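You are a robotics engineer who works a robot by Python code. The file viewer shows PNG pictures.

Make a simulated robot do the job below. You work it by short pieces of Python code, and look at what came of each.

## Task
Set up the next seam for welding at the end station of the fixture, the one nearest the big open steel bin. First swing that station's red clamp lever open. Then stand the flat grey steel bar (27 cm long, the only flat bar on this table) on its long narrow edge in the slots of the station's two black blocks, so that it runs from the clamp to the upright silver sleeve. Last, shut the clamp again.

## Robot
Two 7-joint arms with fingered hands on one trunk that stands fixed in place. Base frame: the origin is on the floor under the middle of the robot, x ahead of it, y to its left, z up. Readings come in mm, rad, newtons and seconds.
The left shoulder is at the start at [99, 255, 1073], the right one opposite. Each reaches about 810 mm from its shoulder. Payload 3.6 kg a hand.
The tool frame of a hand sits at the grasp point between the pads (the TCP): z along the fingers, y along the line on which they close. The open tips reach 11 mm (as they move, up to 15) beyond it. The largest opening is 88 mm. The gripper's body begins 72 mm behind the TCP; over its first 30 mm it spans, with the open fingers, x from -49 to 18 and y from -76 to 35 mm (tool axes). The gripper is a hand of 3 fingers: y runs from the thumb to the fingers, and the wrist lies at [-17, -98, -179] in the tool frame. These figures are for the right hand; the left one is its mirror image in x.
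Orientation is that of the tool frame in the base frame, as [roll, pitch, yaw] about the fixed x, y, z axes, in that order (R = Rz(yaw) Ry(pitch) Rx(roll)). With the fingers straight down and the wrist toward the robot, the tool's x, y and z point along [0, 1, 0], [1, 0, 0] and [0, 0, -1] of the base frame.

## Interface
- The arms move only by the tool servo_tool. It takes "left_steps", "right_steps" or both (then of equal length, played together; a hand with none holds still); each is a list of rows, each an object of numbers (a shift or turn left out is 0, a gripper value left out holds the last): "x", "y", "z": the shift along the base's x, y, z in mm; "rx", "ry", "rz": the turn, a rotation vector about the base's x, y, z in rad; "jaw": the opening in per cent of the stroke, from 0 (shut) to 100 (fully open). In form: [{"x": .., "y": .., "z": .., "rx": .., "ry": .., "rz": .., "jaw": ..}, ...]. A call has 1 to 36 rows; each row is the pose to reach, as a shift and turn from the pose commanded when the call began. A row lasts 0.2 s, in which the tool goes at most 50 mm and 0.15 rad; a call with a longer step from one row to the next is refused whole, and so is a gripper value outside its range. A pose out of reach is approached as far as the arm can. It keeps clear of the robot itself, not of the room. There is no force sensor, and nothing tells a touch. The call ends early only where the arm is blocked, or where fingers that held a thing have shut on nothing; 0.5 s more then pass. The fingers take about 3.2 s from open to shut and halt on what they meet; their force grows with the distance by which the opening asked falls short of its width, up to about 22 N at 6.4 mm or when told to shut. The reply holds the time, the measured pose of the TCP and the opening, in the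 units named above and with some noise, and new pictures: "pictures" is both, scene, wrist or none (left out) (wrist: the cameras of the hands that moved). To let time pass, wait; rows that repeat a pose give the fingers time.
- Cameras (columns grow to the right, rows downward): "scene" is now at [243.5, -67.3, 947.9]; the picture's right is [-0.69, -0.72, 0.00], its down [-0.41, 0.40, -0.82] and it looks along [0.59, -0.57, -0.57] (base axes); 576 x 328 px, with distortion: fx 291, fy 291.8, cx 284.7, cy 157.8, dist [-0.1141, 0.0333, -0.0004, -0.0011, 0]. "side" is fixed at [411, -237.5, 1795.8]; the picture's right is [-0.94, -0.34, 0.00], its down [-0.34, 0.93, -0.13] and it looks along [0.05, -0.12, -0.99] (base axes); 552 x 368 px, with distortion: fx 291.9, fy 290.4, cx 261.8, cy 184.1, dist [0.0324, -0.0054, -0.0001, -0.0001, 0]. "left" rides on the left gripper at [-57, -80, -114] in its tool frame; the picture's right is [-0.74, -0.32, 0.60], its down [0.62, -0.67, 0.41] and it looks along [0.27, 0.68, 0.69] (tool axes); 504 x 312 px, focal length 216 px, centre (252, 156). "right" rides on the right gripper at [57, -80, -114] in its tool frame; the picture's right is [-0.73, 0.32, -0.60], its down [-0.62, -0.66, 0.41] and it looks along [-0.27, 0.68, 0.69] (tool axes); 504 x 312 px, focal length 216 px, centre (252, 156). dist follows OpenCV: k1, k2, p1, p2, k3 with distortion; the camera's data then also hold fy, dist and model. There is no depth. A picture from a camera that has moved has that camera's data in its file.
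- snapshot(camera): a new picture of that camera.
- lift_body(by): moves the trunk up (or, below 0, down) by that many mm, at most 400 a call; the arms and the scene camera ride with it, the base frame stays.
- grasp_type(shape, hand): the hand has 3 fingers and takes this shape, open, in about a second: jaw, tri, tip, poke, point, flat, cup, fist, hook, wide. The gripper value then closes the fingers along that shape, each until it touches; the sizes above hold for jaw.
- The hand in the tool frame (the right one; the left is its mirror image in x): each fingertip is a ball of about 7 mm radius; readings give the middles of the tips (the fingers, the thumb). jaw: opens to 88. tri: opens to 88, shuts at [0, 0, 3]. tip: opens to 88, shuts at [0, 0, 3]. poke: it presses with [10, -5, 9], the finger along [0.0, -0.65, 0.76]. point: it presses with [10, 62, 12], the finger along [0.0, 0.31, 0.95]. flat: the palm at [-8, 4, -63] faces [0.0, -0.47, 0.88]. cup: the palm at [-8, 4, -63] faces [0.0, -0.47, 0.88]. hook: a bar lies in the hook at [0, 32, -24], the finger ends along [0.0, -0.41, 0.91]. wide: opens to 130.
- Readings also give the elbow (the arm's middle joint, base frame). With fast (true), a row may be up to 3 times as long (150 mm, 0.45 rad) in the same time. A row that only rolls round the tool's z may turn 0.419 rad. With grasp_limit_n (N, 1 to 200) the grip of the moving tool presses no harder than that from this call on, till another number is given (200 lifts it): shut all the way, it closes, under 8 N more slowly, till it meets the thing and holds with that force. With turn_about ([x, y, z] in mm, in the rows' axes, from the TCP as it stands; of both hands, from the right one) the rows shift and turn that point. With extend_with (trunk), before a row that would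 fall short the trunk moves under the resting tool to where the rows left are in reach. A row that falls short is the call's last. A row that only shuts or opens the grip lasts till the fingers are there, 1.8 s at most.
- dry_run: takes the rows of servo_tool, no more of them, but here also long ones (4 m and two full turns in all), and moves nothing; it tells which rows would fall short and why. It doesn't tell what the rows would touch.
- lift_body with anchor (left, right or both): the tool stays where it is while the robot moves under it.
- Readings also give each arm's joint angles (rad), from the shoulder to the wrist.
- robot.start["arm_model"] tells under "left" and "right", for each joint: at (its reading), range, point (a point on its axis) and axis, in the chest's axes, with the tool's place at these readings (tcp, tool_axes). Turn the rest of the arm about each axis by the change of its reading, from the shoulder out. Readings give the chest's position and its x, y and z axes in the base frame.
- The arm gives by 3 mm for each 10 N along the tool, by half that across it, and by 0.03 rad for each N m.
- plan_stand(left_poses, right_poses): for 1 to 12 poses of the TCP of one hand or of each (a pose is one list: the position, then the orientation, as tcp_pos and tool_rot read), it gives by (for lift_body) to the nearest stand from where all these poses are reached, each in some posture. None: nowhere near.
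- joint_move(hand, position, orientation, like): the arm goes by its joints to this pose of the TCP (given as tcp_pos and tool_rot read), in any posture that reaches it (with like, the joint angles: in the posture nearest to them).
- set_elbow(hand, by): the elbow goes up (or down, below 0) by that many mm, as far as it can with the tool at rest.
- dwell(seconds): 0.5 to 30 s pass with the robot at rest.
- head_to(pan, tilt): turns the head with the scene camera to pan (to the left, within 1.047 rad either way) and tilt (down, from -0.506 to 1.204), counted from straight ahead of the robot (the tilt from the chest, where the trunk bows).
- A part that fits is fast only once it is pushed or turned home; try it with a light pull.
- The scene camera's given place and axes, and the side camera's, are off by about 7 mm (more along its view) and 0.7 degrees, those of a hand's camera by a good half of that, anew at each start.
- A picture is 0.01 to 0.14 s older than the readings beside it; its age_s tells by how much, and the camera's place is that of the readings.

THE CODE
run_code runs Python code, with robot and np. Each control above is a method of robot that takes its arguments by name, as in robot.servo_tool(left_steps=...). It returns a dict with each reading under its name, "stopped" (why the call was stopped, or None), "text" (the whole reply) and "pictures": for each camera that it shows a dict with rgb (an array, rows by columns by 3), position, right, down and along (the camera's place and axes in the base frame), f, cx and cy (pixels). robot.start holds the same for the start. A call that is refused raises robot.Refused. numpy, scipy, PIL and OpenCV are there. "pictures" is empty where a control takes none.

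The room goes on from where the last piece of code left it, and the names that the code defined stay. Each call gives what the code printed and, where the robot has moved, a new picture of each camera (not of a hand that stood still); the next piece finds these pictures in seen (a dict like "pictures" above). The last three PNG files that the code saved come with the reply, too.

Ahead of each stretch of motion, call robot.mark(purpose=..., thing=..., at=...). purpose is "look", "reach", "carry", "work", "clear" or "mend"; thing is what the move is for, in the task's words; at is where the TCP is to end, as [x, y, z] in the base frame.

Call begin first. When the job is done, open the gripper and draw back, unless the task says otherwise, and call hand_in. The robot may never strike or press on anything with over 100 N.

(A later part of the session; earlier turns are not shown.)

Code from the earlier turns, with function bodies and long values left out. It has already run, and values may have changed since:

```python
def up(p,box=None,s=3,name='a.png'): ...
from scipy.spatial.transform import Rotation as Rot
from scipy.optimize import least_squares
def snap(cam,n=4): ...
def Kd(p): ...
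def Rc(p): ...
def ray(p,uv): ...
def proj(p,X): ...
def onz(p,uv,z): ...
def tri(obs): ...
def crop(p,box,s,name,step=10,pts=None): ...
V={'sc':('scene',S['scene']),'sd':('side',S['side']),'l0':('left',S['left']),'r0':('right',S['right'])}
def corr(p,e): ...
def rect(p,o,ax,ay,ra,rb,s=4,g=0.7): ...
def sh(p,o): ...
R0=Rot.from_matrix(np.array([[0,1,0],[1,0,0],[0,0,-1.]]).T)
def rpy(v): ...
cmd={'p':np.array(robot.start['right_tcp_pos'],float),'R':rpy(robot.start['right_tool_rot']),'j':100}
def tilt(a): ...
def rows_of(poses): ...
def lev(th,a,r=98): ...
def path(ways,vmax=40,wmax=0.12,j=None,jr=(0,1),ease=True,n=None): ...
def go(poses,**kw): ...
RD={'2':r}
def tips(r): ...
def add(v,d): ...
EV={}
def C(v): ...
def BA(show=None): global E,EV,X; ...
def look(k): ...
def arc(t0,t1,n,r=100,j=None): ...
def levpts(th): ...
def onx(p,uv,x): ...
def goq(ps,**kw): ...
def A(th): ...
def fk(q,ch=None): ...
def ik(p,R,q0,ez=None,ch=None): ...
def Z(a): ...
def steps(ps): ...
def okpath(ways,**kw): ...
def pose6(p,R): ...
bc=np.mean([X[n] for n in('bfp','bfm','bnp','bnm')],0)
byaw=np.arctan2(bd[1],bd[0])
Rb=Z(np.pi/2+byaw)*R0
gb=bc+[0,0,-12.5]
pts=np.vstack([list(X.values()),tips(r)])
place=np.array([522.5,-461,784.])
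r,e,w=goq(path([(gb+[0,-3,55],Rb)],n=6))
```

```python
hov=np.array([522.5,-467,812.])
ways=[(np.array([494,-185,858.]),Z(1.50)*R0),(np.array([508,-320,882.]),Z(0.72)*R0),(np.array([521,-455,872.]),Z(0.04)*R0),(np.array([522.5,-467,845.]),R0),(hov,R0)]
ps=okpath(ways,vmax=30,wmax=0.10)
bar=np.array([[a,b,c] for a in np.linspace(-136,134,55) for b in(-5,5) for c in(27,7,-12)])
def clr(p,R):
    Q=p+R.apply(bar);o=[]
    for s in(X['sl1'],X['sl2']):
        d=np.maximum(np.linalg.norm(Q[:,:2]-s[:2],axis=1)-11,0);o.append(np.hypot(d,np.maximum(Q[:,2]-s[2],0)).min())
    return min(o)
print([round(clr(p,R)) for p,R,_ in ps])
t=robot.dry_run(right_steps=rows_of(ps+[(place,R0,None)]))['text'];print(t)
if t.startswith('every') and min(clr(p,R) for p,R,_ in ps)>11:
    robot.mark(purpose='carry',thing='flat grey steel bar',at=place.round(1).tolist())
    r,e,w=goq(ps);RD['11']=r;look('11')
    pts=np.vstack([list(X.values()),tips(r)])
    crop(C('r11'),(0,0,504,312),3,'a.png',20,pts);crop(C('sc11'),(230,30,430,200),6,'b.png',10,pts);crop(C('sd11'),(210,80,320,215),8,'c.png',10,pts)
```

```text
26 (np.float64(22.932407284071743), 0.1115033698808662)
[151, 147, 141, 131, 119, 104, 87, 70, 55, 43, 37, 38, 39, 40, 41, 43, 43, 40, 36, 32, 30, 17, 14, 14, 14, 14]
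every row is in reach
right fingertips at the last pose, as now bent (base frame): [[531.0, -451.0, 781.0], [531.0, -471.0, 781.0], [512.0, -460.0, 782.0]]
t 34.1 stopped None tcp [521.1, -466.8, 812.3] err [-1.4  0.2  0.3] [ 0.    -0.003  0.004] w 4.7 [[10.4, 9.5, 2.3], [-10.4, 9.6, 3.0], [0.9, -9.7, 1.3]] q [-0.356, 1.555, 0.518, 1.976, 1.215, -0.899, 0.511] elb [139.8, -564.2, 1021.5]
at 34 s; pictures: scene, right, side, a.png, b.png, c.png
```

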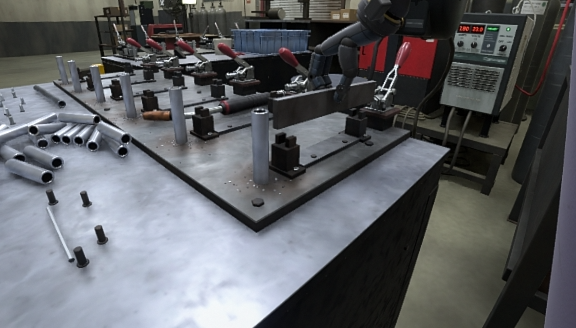

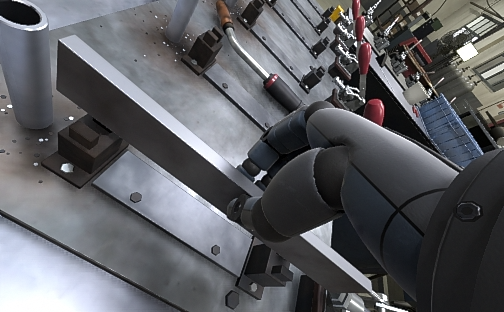

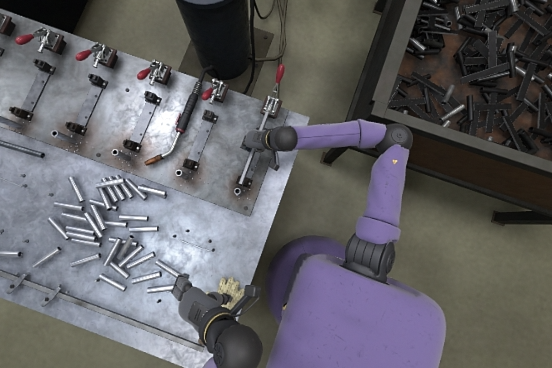

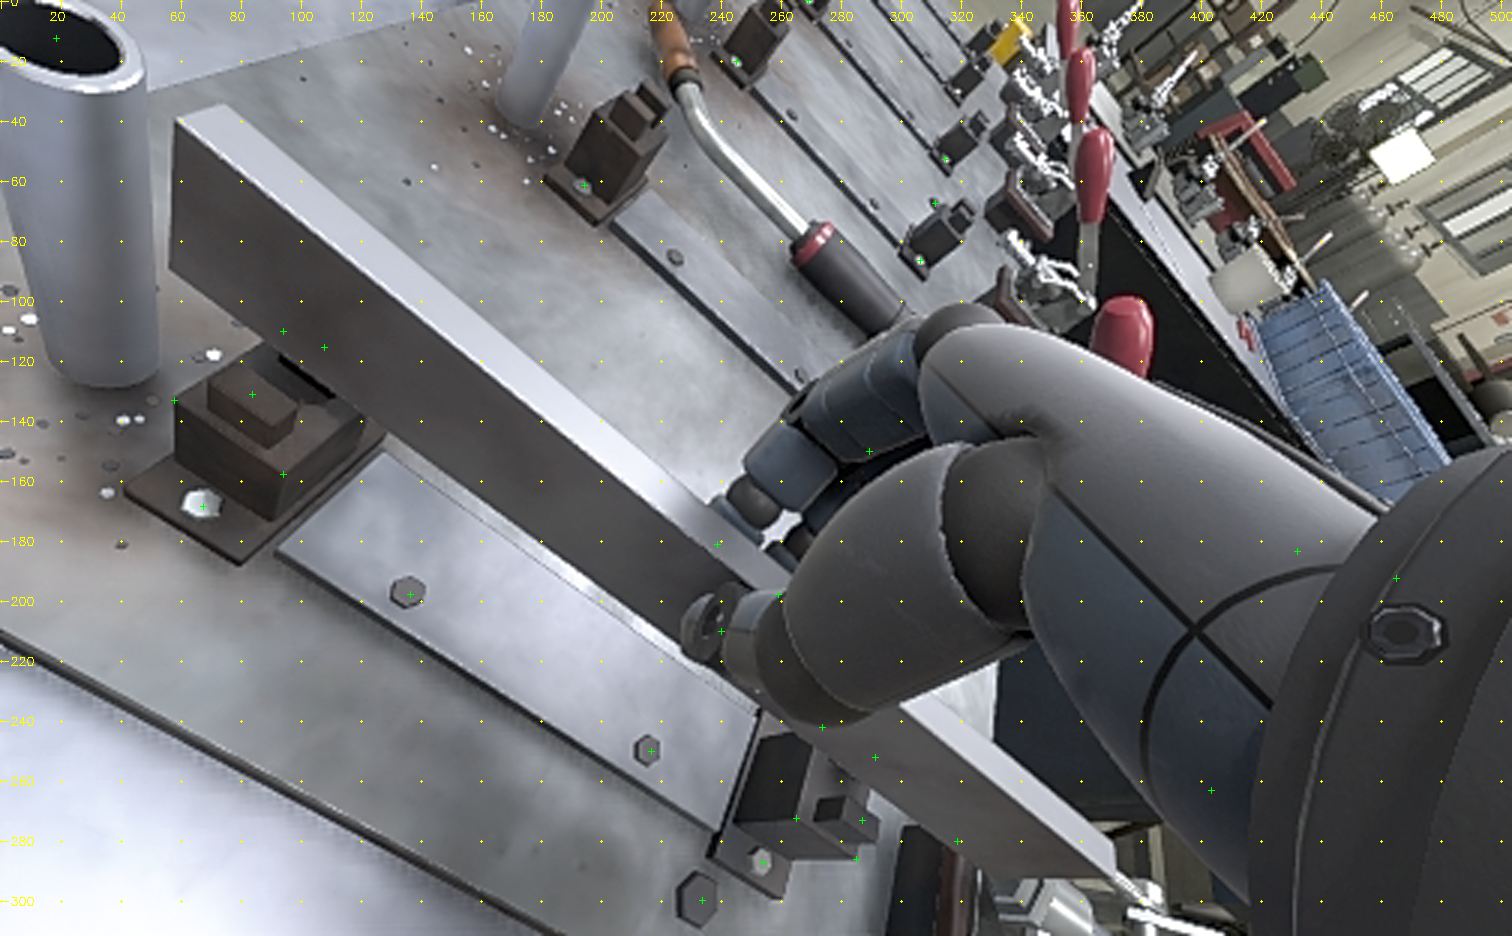

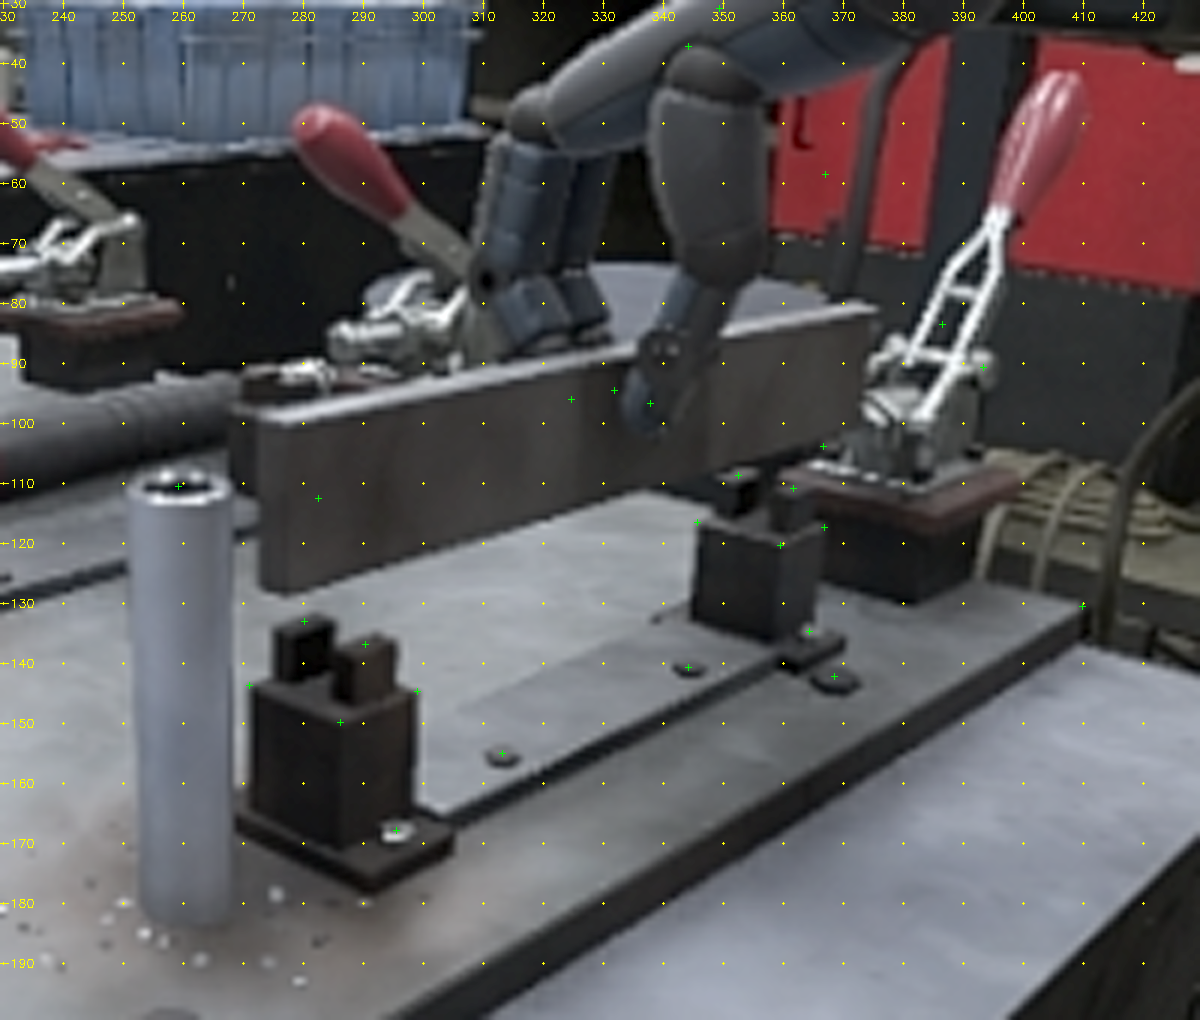

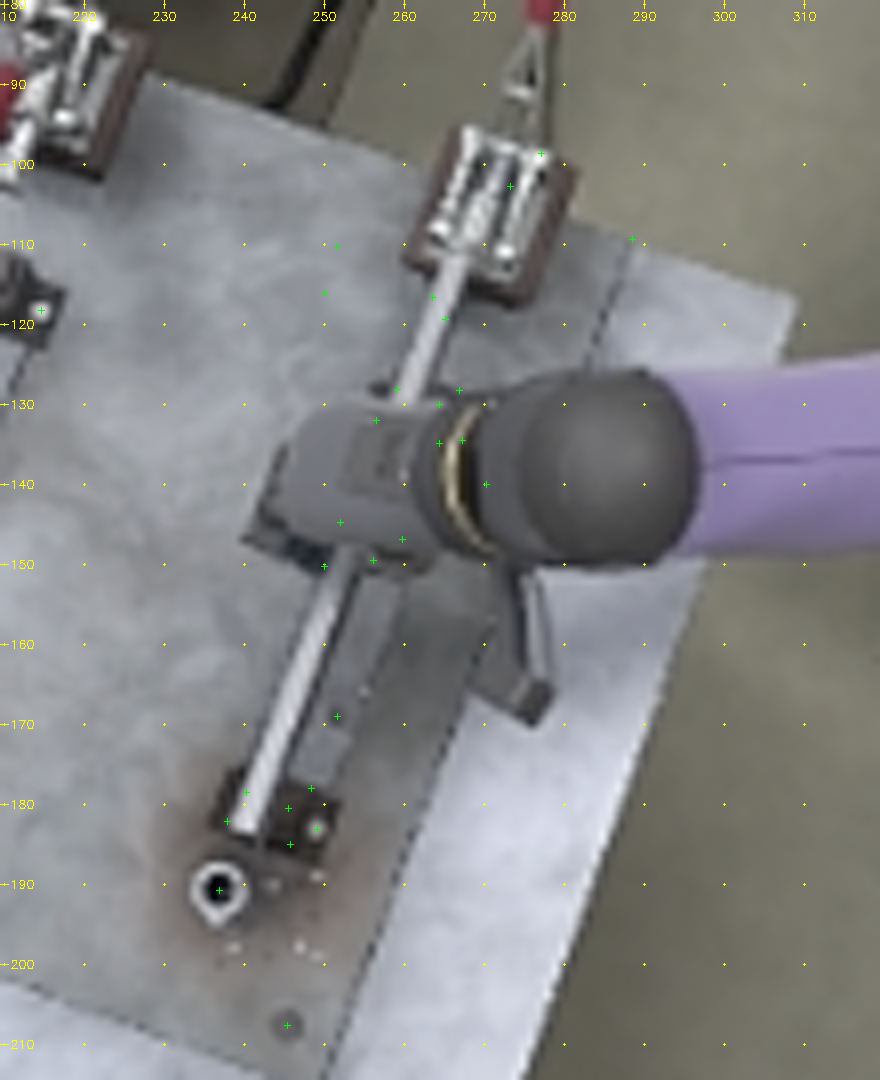

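```python
q=dict(C('r11'),gamma=0.55)
crop(q,(30,25,160,215),7,'a.png',10);crop(q,(200,230,390,312),8,'b.png',10);crop(dict(C('sc11'),gamma=0.55),(262,70,385,180),11,'c.png',10)
```

```text
at 34 s; pictures: a.png, b.png, c.png
```

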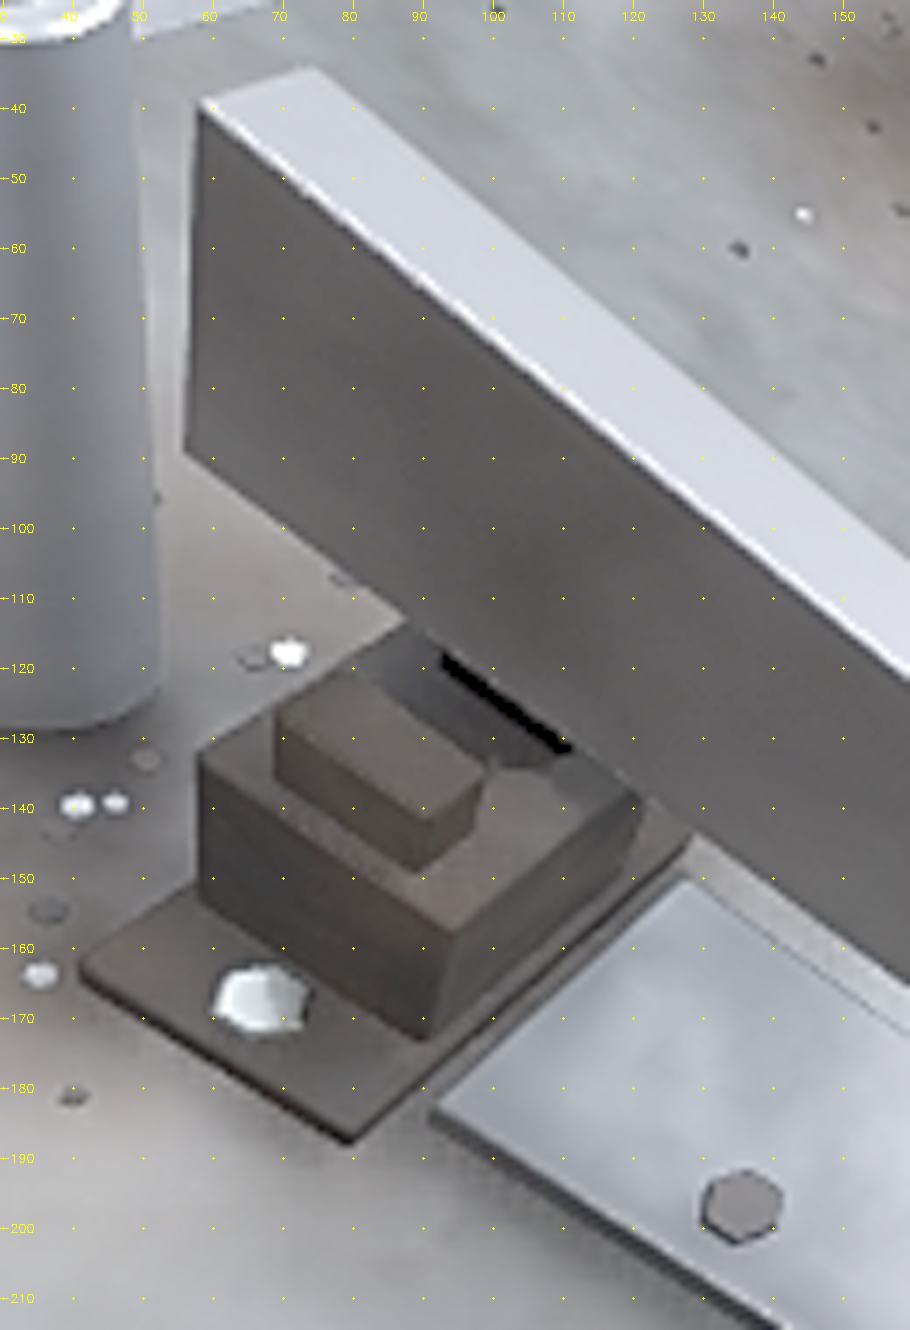

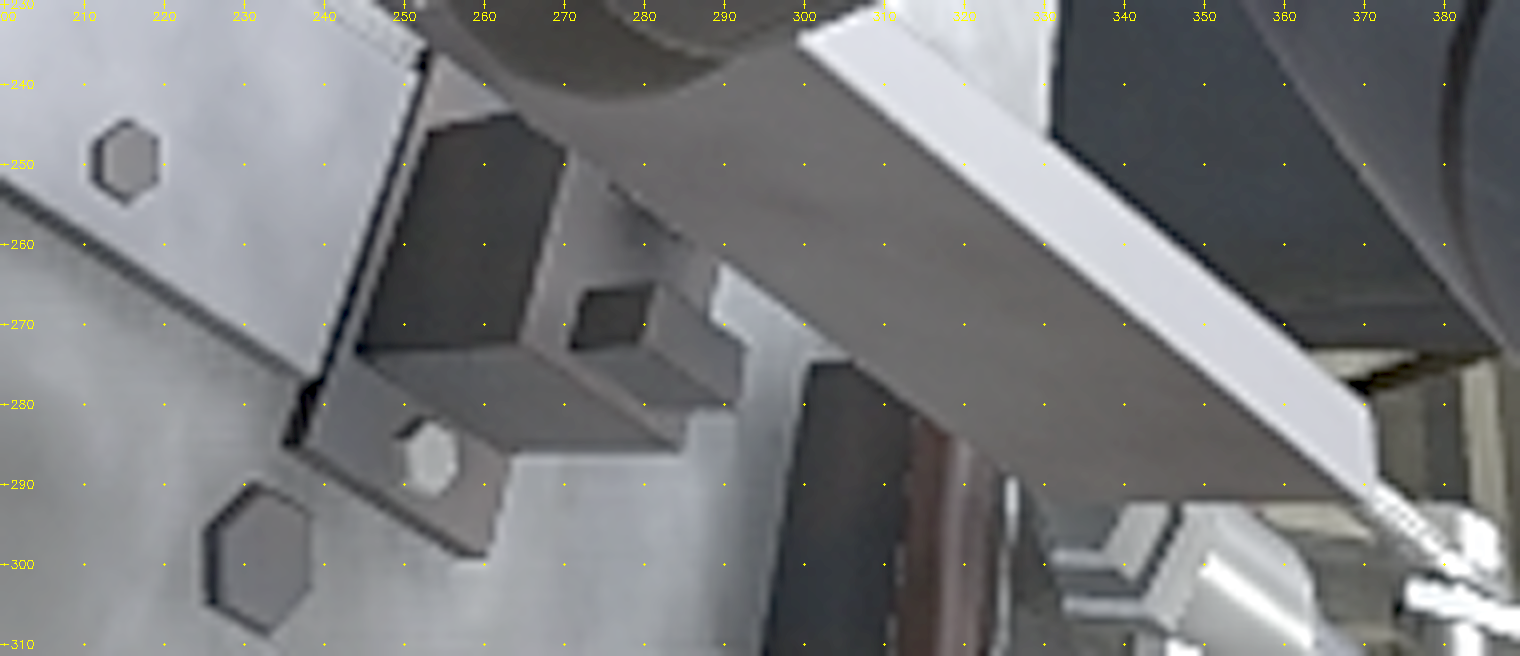

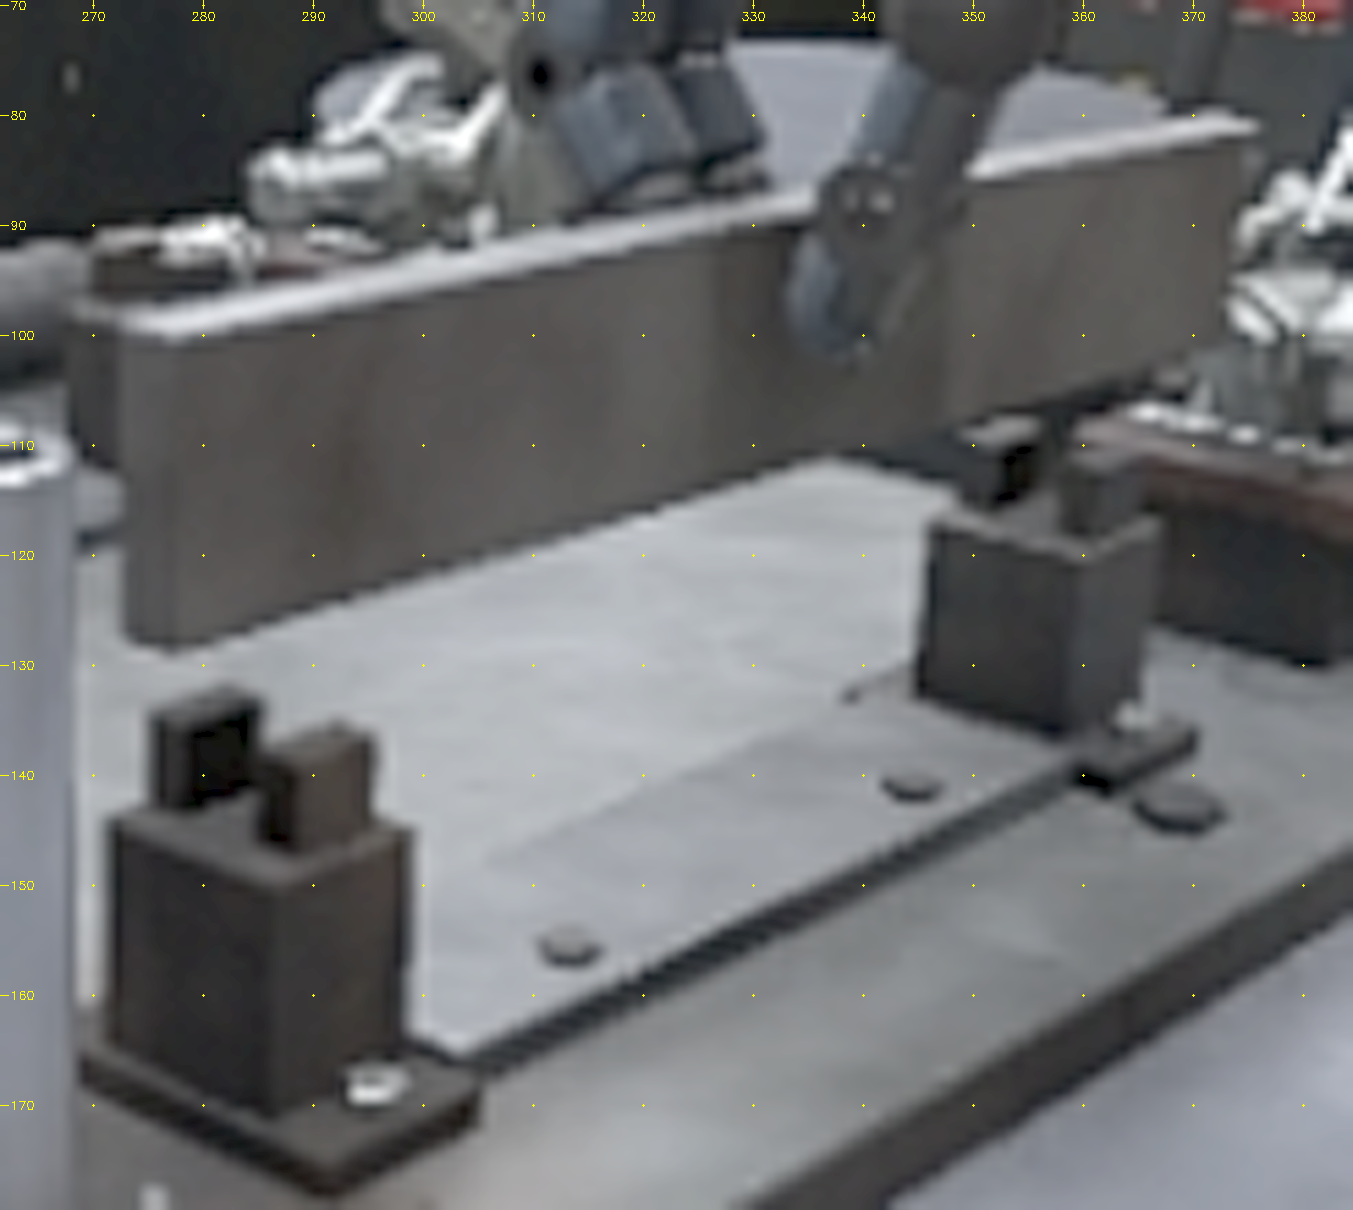

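```python
add('r11',{'bA1':(67.3,167.0),'s11':(135.7,196.6),'s12':(215.8,249.6),'hex2':(232.6,299.4),'bB1':(253.5,286.8),'eA2':(83.9,131.0),'At1':(57.8,132.2),'At3':(94.0,157.6),'Bt1':(264.3,272.3),'Bt3':(284.9,285.9),'eB2':(286.6,273.0),'bA2':(193.9,61.2),'bA3':(244.7,20.0),'bB3':(306.0,86.4),'bB4':(314.8,53.0)})
add('sc11',{'sl1':(259.4,110.6),'bA1':(295.7,167.8),'s11':(313.3,155.1),'s12':(344.4,140.5),'hex2':(368.6,142.4),'bB1':(364.5,134.4),'eA1':(280.3,133.2),'eA2':(290.3,137.0),'At1':(286.2,150.2),'At2':(271.2,143.9),'At3':(299.0,144.9),'Bt1':(359.6,120.3),'Bt2':(345.8,116.5),'hex1':(257.8,200.6)})
BA(['sl1','eA1','eA2','eB1','eB2','Bt1','Bt2','At1','At2','At3','plg','tip','pin','bA1','bB1','s11','s12','bnp','bnm','bfm','bfp','bnmb','bfmb'])
# bar: local x across (+ = far side), y along (+ = sleeve end), z up
obs=[('r11',(-1,1,1),(57.8,39.2)),('r11',(1,1,1),(74.2,33.8)),('r11',(-1,1,-1),(55.7,88.9)),('r11',(-1,-1,1),(371.8,292.3)),('r11',(1,-1,1),(370.9,280.0)),('r11',(-1,-1,-1),(330.5,292.2)),
('sc11',(-1,1,1),(277.3,100.5)),('sc11',(1,1,1),(272.2,99.0)),('sc11',(-1,1,-1),(277.6,129.1)),('sc11',(1,1,-1),(272.8,127.6)),('sc11',(-1,-1,1),(375.8,81.0)),
('sd',(0,1,1),(240.0,183.6)),('sd',(0,-1,1),(266.8,111.2))]
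def fitbar(obs,x0):
    def f(x):
        R=Rot.from_rotvec(x[3:6]);d=x[6:9]
        return np.r_[np.concatenate([(proj(C(v),x[:3]+R.apply(np.array(s)*d/2))[0]-uv)/0.4 for v,s,uv in obs]),(d-[9.8,269,39.3])/[.3,.6,.4]]
    s=least_squares(f,np.r_[x0,0,0,0,9.8,269,39.3]);print(s.x[:3].round(1),np.degrees(s.x[3:6]).round(2),s.x[6:].round(1),(s.fun*.4).round(1));return s.x
B=fitbar(obs,[522,-467,805]);RB=Rot.from_rotvec(B[3:6])
for yy in(134,111,-86,-134): print(B[:3]+RB.apply([0,yy,-B[8]/2]))
zt=X['eA1'][2];zb=X['At1'][2]
print('A near ear inner',onz(C('r11'),(99.3,134.3),zt),onz(C('r11'),(77.8,120.8),zt),'far ear foot',onz(C('r11'),(92.5,119.8),zb),onz(C('r11'),(110.5,132.7),zb))
print('B near ear inner',onz(C('r11'),(281.6,264.8),zt),onz(C('r11'),(292.6,273.2),zt),'far ear foot',onz(C('r11'),(275.6,253),zb),onz(C('r11'),(286,260.5),zb))
print('B r2',onz(C('r2'),(114,187.7),zt),onz(C('r2'),(123.6,177.8),zt))
```

```text
scene [-2.1 -0.8  0.8] [ 0.64 -0.8   0.71]
side [ 1.9 -0.5  1.1] [ 0.22 -0.05 -0.1 ]
left [0.7 1.  3.4] [-0.15  0.01 -0.08]
right [ 3.  -0.1 -4.4] [-0.02 -0.24  0.1 ]
sc [0.1 0.  0. ] [0.01 0.   0.03]
sd [ 0. -0.  0.] [ 0. -0. -0.]
l0 [0. 0. 0.] [-0.  0. -0.]
r0 [0.4 0.1 0. ] [ 0.05 -0.02  0.01]
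sc2 [-0.1 -0.  -0. ] [-0.01 -0.01  0.  ]
r2 [-0.5 -0.3 -0.3] [-0.03  0.04 -0.05]
sc8 [0. 0. 0.] [ 0.   -0.01 -0.  ]
r8 [0.1 0.  0.3] [ 0.   -0.01 -0.  ]
sc11 [-0.1 -0.  -0. ] [ 0.01  0.   -0.02]
r11 [ 0.1  0.2 -0.1] [-0.02 -0.01  0.04]
sl1 [ 523.1 -308.2  815.6] [0.7 0.6 0.9] {'sc': (-0.1, -0.1), 'sd': (0.2, 0.1), 'r0': (0.3, 0.0), 'l0': (-0.1, 0.1), 'sc2': (0.0, 0.1), 'sc8': (0.2, 0.1), 'sc11': (0.0, -0.0)}
bA1 [ 501.3 -356.3  726.6] [0.6 0.5 0.9] {'sc': (-0.2, -0.0), 'sd': (0.1, 0.2), 'r0': (0.2, 0.0), 'sc2': (-0.2, -0.1), 'sc8': (-0.1, -0.1), 'r11': (-0.1, 0.4), 'sc11': (-0.1, -0.1)}
bB1 [ 501.2 -554.3  726.6] [0.6 0.7 0.9] {'sc': (0.1, -0.0), 'sd': (0.1, -0.0), 'r0': (0.2, -0.1), 'r2': (0.0, -0.2), 'sc2': (0.2, 0.0), 'r11': (0.0, -0.0), 'sc11': (0.1, 0.3)}
s11 [ 511.1 -409.3  726.6] [0.6 0.5 1. ] {'sc': (0.0, -0.0), 'sd': (-0.0, 0.1), 'r0': (0.1, -0.3), 'sc2': (-0.1, 0.0), 'sc8': (-0.2, -0.0), 'r11': (-0.0, 0.3), 'sc11': (-0.1, -0.0)}
s12 [ 511.3 -499.2  726.6] [0.6 0.6 1. ] {'sc': (-0.2, -0.1), 'sd': (0.0, 0.0), 'r0': (0.3, -0.2), 'r2': (-0.1, 0.1), 'sc2': (-0.0, -0.0), 'r11': (0.1, 0.0), 'sc11': (-0.1, 0.1)}
bfp [ 625.7 -124.1  740.2] [1.2 0.8 1. ] {'sc': (-0.2, -0.4), 'r0': (-0.3, 0.2), 'l0': (-0.2, 0.5), 'r8': (-0.1, 0.2)}
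bfm [ 625.7 -133.6  740.2] [1.1 0.8 1. ] {'sc': (0.1, -0.0), 'r0': (0.5, -0.9), 'l0': (0.4, -0.1), 'r8': (-0.1, -0.2)}
bnp [ 357.  -143.   740.2] [0.5 0.6 1. ] {'sc': (-0.1, -0.0), 'sd': (0.1, -0.5), 'l0': (-0.3, 0.2), 'r8': (-0.1, 0.0)}
bnm [ 357.9 -152.7  740.3] [0.5 0.5 1. ] {'sc': (0.4, -0.0), 'sd': (-0.1, -0.2), 'l0': (0.1, 0.2), 'r8': (0.3, 0.1)}
eA1 [ 532.8 -356.4  770.7] [0.8 0.8 0.9] {'sc': (0.1, -0.0), 'r0': (-0.0, -0.2), 'l0': (-0.0, -0.0), 'sc11': (0.0, 0.0)}
eA2 [ 512.7 -356.3  770.7] [0.6 0.5 0.9] {'sc': (0.3, 0.3), 'r0': (0.3, -0.4), 'r11': (-0.0, -0.2), 'sc11': (0.3, -0.1)}
eB1 [ 533.  -553.6  770.8] [0.8 0.9 1. ] {'sc': (0.1, 0.3), 'r0': (0.2, 0.1), 'r2': (0.0, -0.1)}
eB2 [ 512.9 -553.7  770.8] [0.7 0.9 1. ] {'sc': (0.0, 0.0), 'r0': (1.1, -0.0), 'r2': (-0.2, 0.1), 'r11': (-0.2, -0.2)}
tip [ 521.8 -567.   864. ] [1.1 1.6 1.2] {'r2': (0.4, 0.2), 'sc': (0.2, 0.5), 'sc2': (-0.2, 0.1), 'r0': (-0.6, -0.5)}
plg [ 523.3 -590.1  776.2] [1.1 1.5 1.7] {'r2': (0.0, 0.2), 'sc': (-0.4, -0.1), 'r0': (-0.2, 0.1)}
pin [ 507.  -671.6  794.3] [1.3 2.8 1.8] {'r2': (-0.7, -0.5), 'sc': (0.0, -0.2), 'sd': (0.4, -1.0), 'sc2': (0.5, -0.6)}
Bt1 [ 507.8 -540.3  756.4] [0.7 0.8 0.9] {'r2': (0.0, -0.3), 'sc': (0.4, -0.3), 'r0': (-0.4, 0.7), 'r11': (0.0, -0.1), 'sc11': (0.1, 0.1)}
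Bt2 [ 538.7 -541.1  756.4] [0.8 0.9 0.9] {'r2': (0.1, 0.0), 'sc': (0.2, -0.1), 'r0': (-0.3, -0.2), 'sc11': (-0.0, 0.1)}
At1 [ 507.8 -342.8  756.4] [0.6 0.5 0.9] {'sc': (0.0, 0.1), 'r0': (0.1, -0.1), 'r11': (-0.0, 0.0), 'sc11': (0.1, -0.2)}
At2 [ 538.  -343.   756.4] [1.  0.8 0.9] {'sc': (-0.0, -0.1), 'r0': (-0.0, 0.2), 'sc11': (-0.0, -0.0)}
At3 [ 507.5 -369.9  756.4] [0.6 0.5 0.9] {'sc': (0.2, 0.3), 'r0': (0.2, -0.0), 'r11': (-0.0, -0.3), 'sc11': (0.3, -0.1)}
bnmb [ 358.  -152.7  700.9] [0.6 0.7 1.2] {'r8': (-0.1, -0.2), 'sc': (-0.2, -0.2)}
bfmb [ 625.9 -133.8  700.9] [1.4 1.  1.2] {'r8': (-0.0, 0.1), 'r0': (-0.2, -0.1)}
[ 522.1 -468.4  803.8] [1.02 1.25 0.24] [  9.5 269.2  39.2] [-0.4 -0.1  0.4  0.2 -0.1  0.4 -0.2 -0.  -0.2  0.3  0.4 -0.   0.1 -0.5  0.  -0.2 -0.3  0.1 -0.5  0.  -0.5 -0.5 -0.3 -0.3 -0.1  0.3 -0.4  0.1 -0.1]
[ 521.18172381 -334.09235918  786.5677027 ]
[ 521.27172461 -357.08853473  786.15805675]
[ 522.04260105 -554.05577751  782.64935017]
[ 522.23042881 -602.04779606  781.79443689]
A near ear inner [ 517.00403458 -363.79966429  770.74075421] [ 515.95103053 -349.01115441  770.74075421] far ear foot [ 530.35570428 -348.47130298  756.37476318] [ 530.46419581 -363.51872801  756.37476318]
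B near ear inner [ 516.53183206 -546.20378769  770.74075421] [ 516.07068339 -561.18630284  770.74075421] far ear foot [ 530.03346407 -547.56032614  756.37476318] [ 530.06784182 -562.77977959  756.37476318]
B r2 [ 516.53536133 -546.32507277  770.74075421] [ 529.21854141 -546.23608296  770.74075421]
at 34 s; pictures: none, as the robot has not moved
```

```python
dR=RB.inv();tcpm=np.array(r['right_tcp_pos']);bias=tcpm-cmd['p']
tgt=np.array([523.0,-460,756.4+19.6])
Pm=tgt+dR.apply(tcpm-B[:3]);Rp=dR*cmd['R'];Rm=dR*rpy(r['right_tool_rot']);print(Pm)
robot.mark(purpose='carry',thing='flat grey steel bar',at=Pm.round(1).tolist())
r,e,w=goq(path([(Pm-bias*0.8+[0,0,17.5],Rp)],n=4));RD['12']=r
print('to target',(np.array(r['right_tcp_pos'])-Pm).round(1),(rpy(r['right_tool_rot'])*Rm.inv()).as_rotvec().round(4))
look('12')
def barpts(c,R=Rot.identity()): return np.array([c+R.apply(np.array([a,b,cc])*B[6:9]/2) for a in(-1,1) for b in(-1,1) for cc in(-1,1)])
pts=np.vstack([[X[n] for n in('sl1','bA1','bB1','s11','s12','hex2','eA1','eA2','eB1','eB2','At1','At3','Bt1','Bt3')],barpts(tgt+[0,0,17.5])])
crop(dict(C('r12'),gamma=.6),(0,0,420,312),3,'a.png',20,pts);crop(dict(C('sc12'),gamma=0.55),(245,70,395,180),9,'b.png',10,pts)
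```

```text
[ 521.78748907 -458.2269443   784.46956162]
t 35.2 stopped None tcp [521.5, -458.7, 802.4] err [-1.4 -0.3  0.7] [-0.003  0.    -0.003] w 4.7 [[10.4, 9.5, 2.3], [-10.4, 9.6, 3.0], [0.9, -9.7, 1.3]] q [-0.379, 1.571, 0.49, 2.018, 1.117, -0.866, 0.614] elb [145.4, -567.2, 1021.9]
to target [-0.3 -0.5 17.9] [-0.0032  0.0028 -0.0068]
at 35 s; pictures: scene, right, side, a.png, b.png
```

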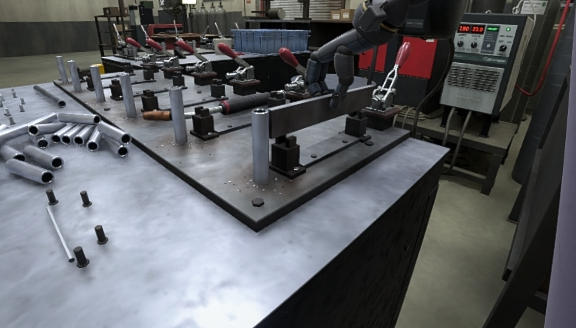

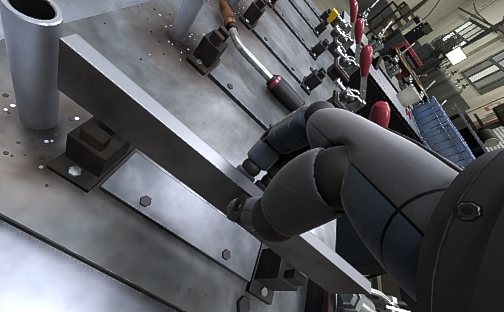

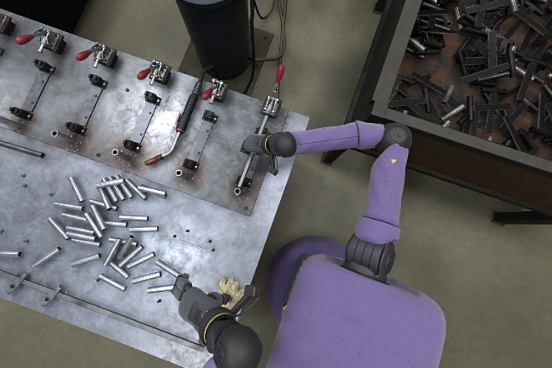

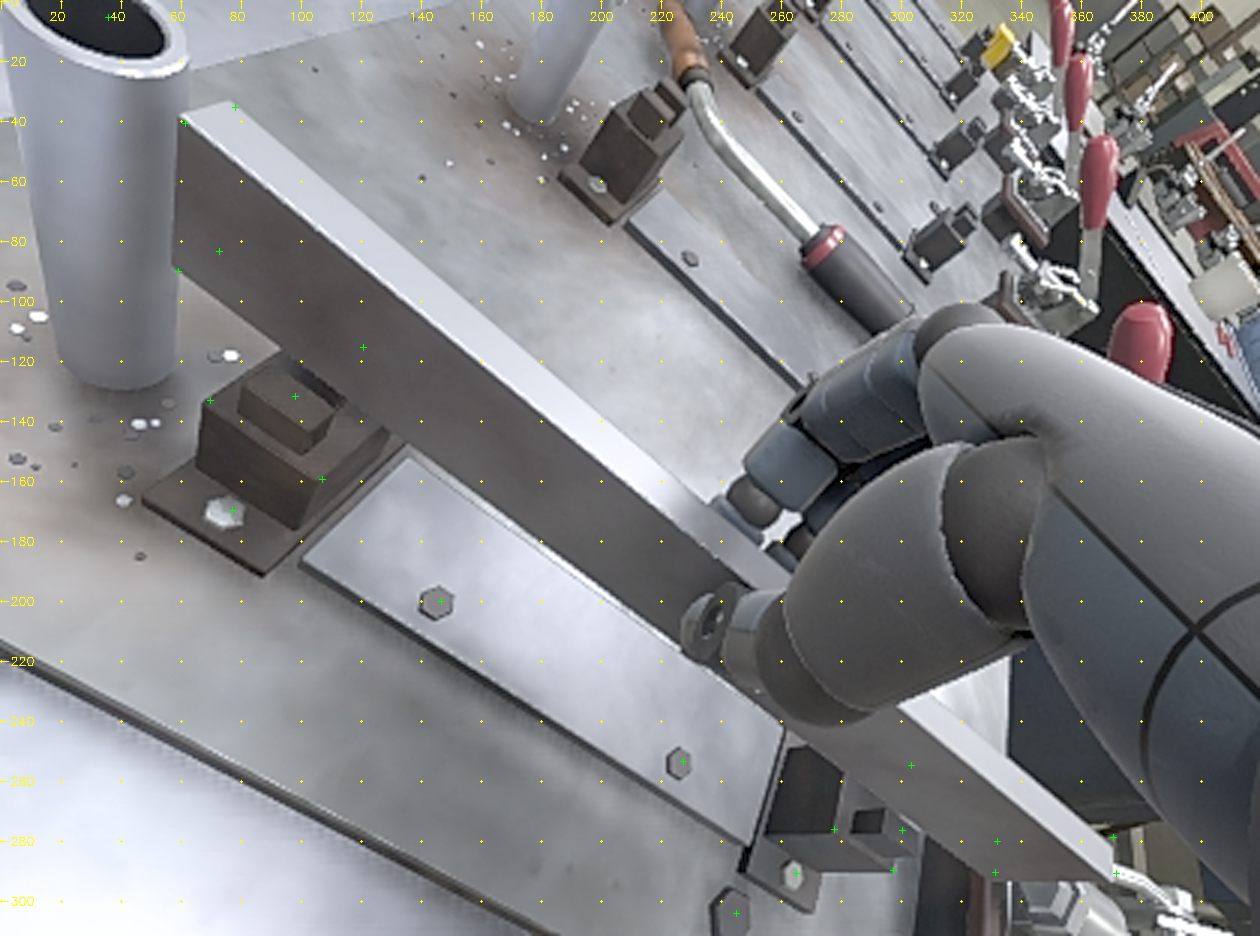

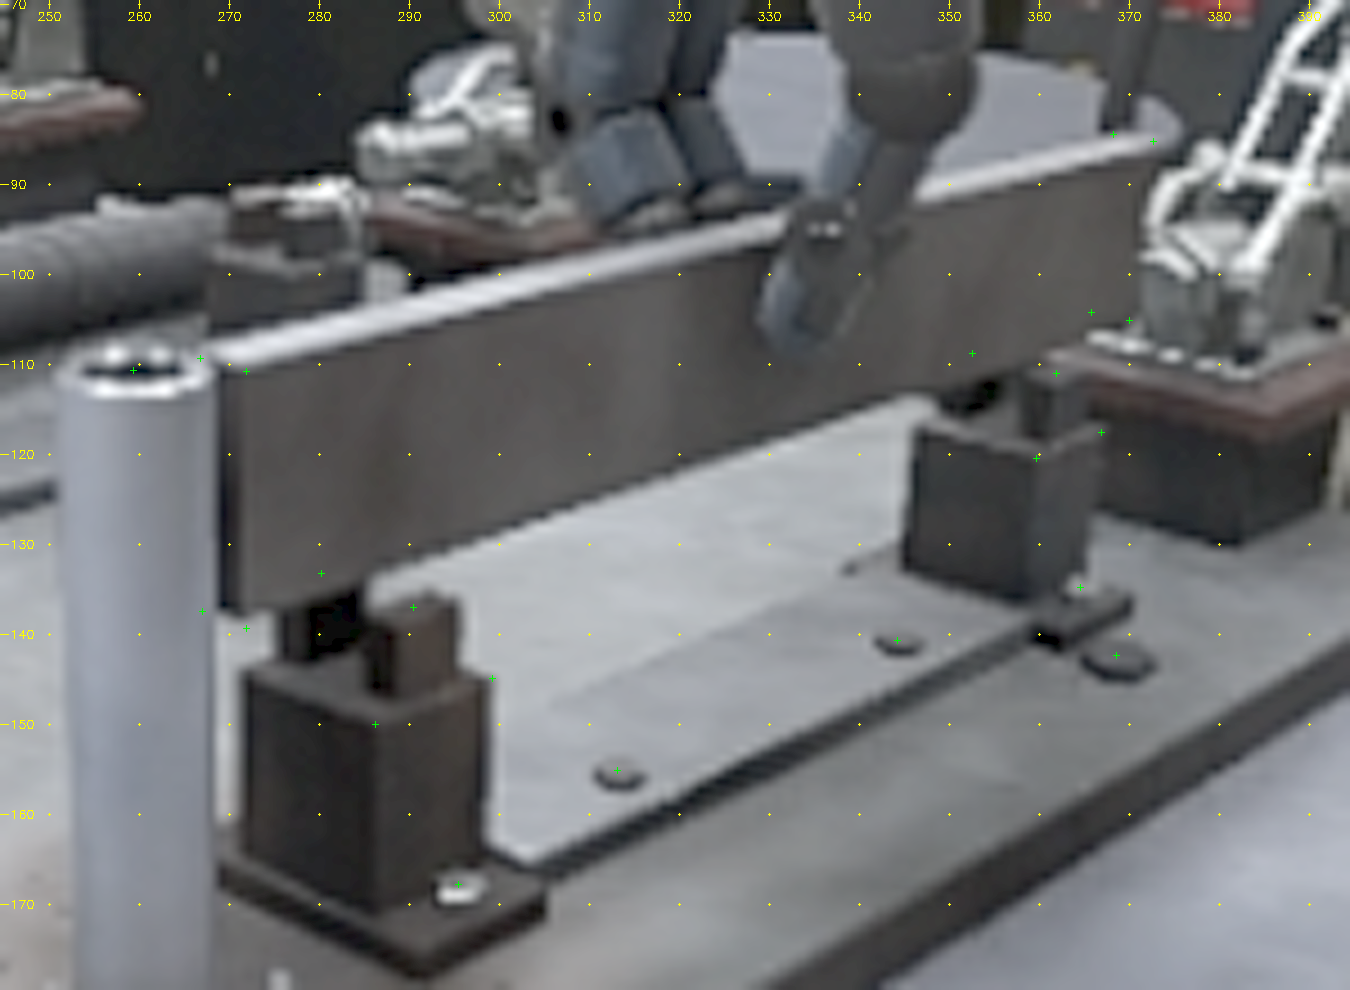

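```python
q=dict(C('r12'),gamma=0.55)
crop(q,(30,25,160,215),7,'a.png',10);crop(q,(200,230,390,312),8,'b.png',10);crop(q,(180,5,330,105),8,'c.png',10)
```

```text
at 35 s; pictures: a.png, b.png, c.png
```

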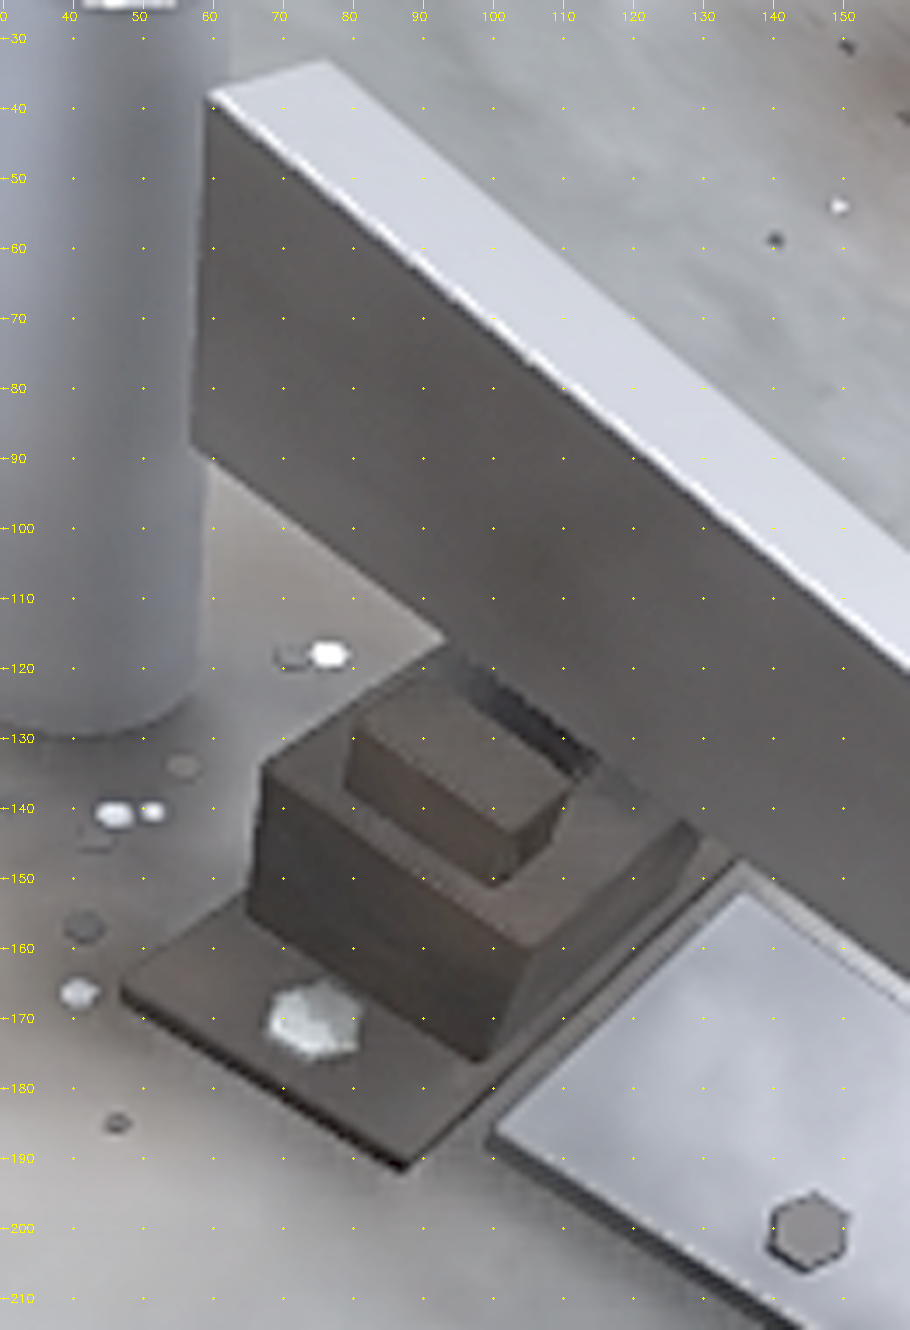

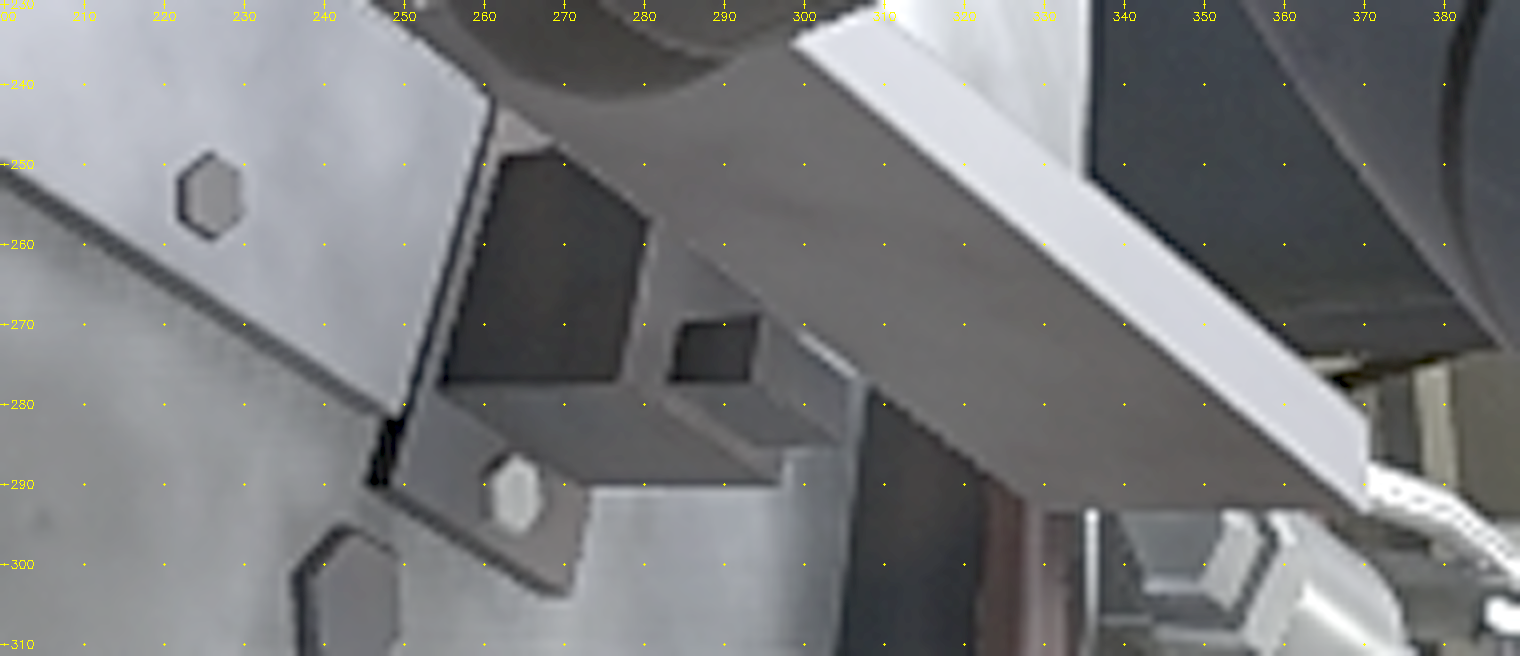

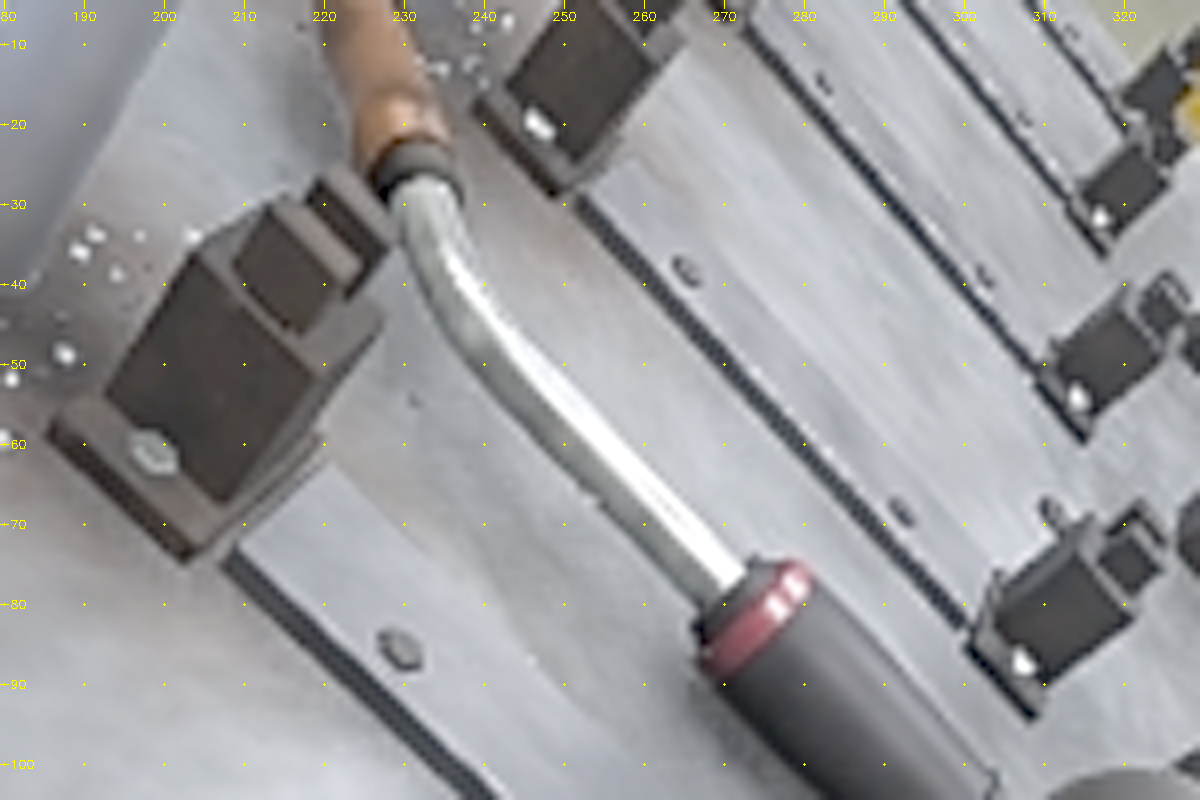

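```python
def resect(v,d):
    base=corr(V[v][1],E[V[v][0]])
    def f(e): return np.r_[((proj(corr(base,e),[X[n] for n in d])-np.array(list(d.values())))/0.35).ravel(),e/np.array([1.5,1.5,1.5,.005,.005,.005])]
    s=least_squares(f,np.zeros(6),x_scale='jac');EV[v]=s.x;print(v,s.x[:3].round(1),np.degrees(s.x[3:]).round(2),(s.fun[:-6]*.35).round(1))
resect('r12',{'bA1':(75.2,169.6),'s11':(145.4,200.3),'s12':(226.2,253.9),'hex2':(243.6,304.8),'bB1':(264.3,291.3),'eA2':(95.6,132.6),'At1':(67.2,133.8),'At3':(105.0,160.1),'Bt1':(276.6,277.0),'Bt3':(296.9,290.1),'eB2':(299.8,276.9),'bA2':(199.0,60.9),'bA3':(246.9,20.0),'bB3':(307.4,87.4),'bB4':(314.2,54.1)})
obs=[('r12',(-1,1,1),(58.8,38.2)),('r12',(1,1,1),(75.8,32.7)),('r12',(-1,1,-1),(56.6,87.9)),('r12',(-1,-1,1),(370.9,293.4)),('r12',(1,-1,1),(370.3,281.6)),('r12',(-1,-1,-1),(329.8,293.1)),
('sc12',(-1,1,1),(271.6,110.2)),('sc12',(-1,1,-1),(271.6,138.4)),('sc12',(-1,-1,1),(372.4,85.6))]
B=fitbar(obs,[522,-460,795]);RB=Rot.from_rotvec(B[3:6])
for yy in(134,104,-94,-134): print(B[:3]+RB.apply([0,yy,-B[8]/2]))
```

```text
r12 [ 1.1 -0.2  0.5] [-0.03  0.02 -0.08] [-0.3  0.7 -0.1  0.3  0.1  0.1  0.3 -0.1 -0.2 -0.   0.2 -0.3  0.1 -0.2  0.1 -0.1  0.2 -0.4 -0.2  0.1 -0.3  0.2 -0.  -0.   0.1  0.   0.  -0.   0.1  0. ]
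[ 522.3 -459.5  794.2] [ 0.29 -0.07 -0.54] [  9.6 268.9  39.2] [-0.2 -0.2  0.1  0.2 -0.1  0.3 -0.1  0.1 -0.3 -0.2  0.3 -0.2 -0.2 -0.5 -0.4  0.   1.  -0.1 -0.3 -0.  -0.1]
[ 523.62499839 -325.37735495  775.2175784 ]
[ 523.34221888 -355.3756476   775.06766547]
[ 521.47587415 -553.36437908  774.07824009]
[ 521.09883482 -593.36210261  773.87835617]
at 35 s; pictures: none, as the robot has not moved
```

```python
p0=cmd['p'].copy();Rp=Rot.from_rotvec(np.radians([-0.25,0,0.6]))*cmd['R']
robot.mark(purpose='carry',thing='flat grey steel bar',at=Pm.round(1).tolist())
r,e,w=goq([(p0+[0.7,0,-d],Rp,None) for d in(1,3,6.5,11,15,18,19.3)]);RD['13']=r
look('13')
pts=np.vstack([[X[n] for n in('sl1','bA1','bB1','s11','s12','hex2','eA1','eA2','eB1','eB2','At1','At3','Bt1','Bt3')],barpts(tgt+[0,0.5,0])])
crop(dict(C('r13'),gamma=.6),(0,0,420,312),3,'a.png',20,pts);crop(dict(C('sc13'),gamma=0.55),(245,70,395,180),9,'b.png',10,pts)
```

```text
t 36.9 stopped None tcp [523.2, -458.6, 784.4] err [-0.4 -0.2  2. ] [-0.001 -0.004  0.005] w 4.7 [[10.4, 9.5, 2.3], [-10.4, 9.6, 3.0], [0.9, -9.7, 1.3]] q [-0.415, 1.599, 0.452, 2.0, 1.08, -0.787, 0.644] elb [151.0, -565.9, 1028.0]
at 37 s; pictures: scene, right, side, a.png, b.png
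```

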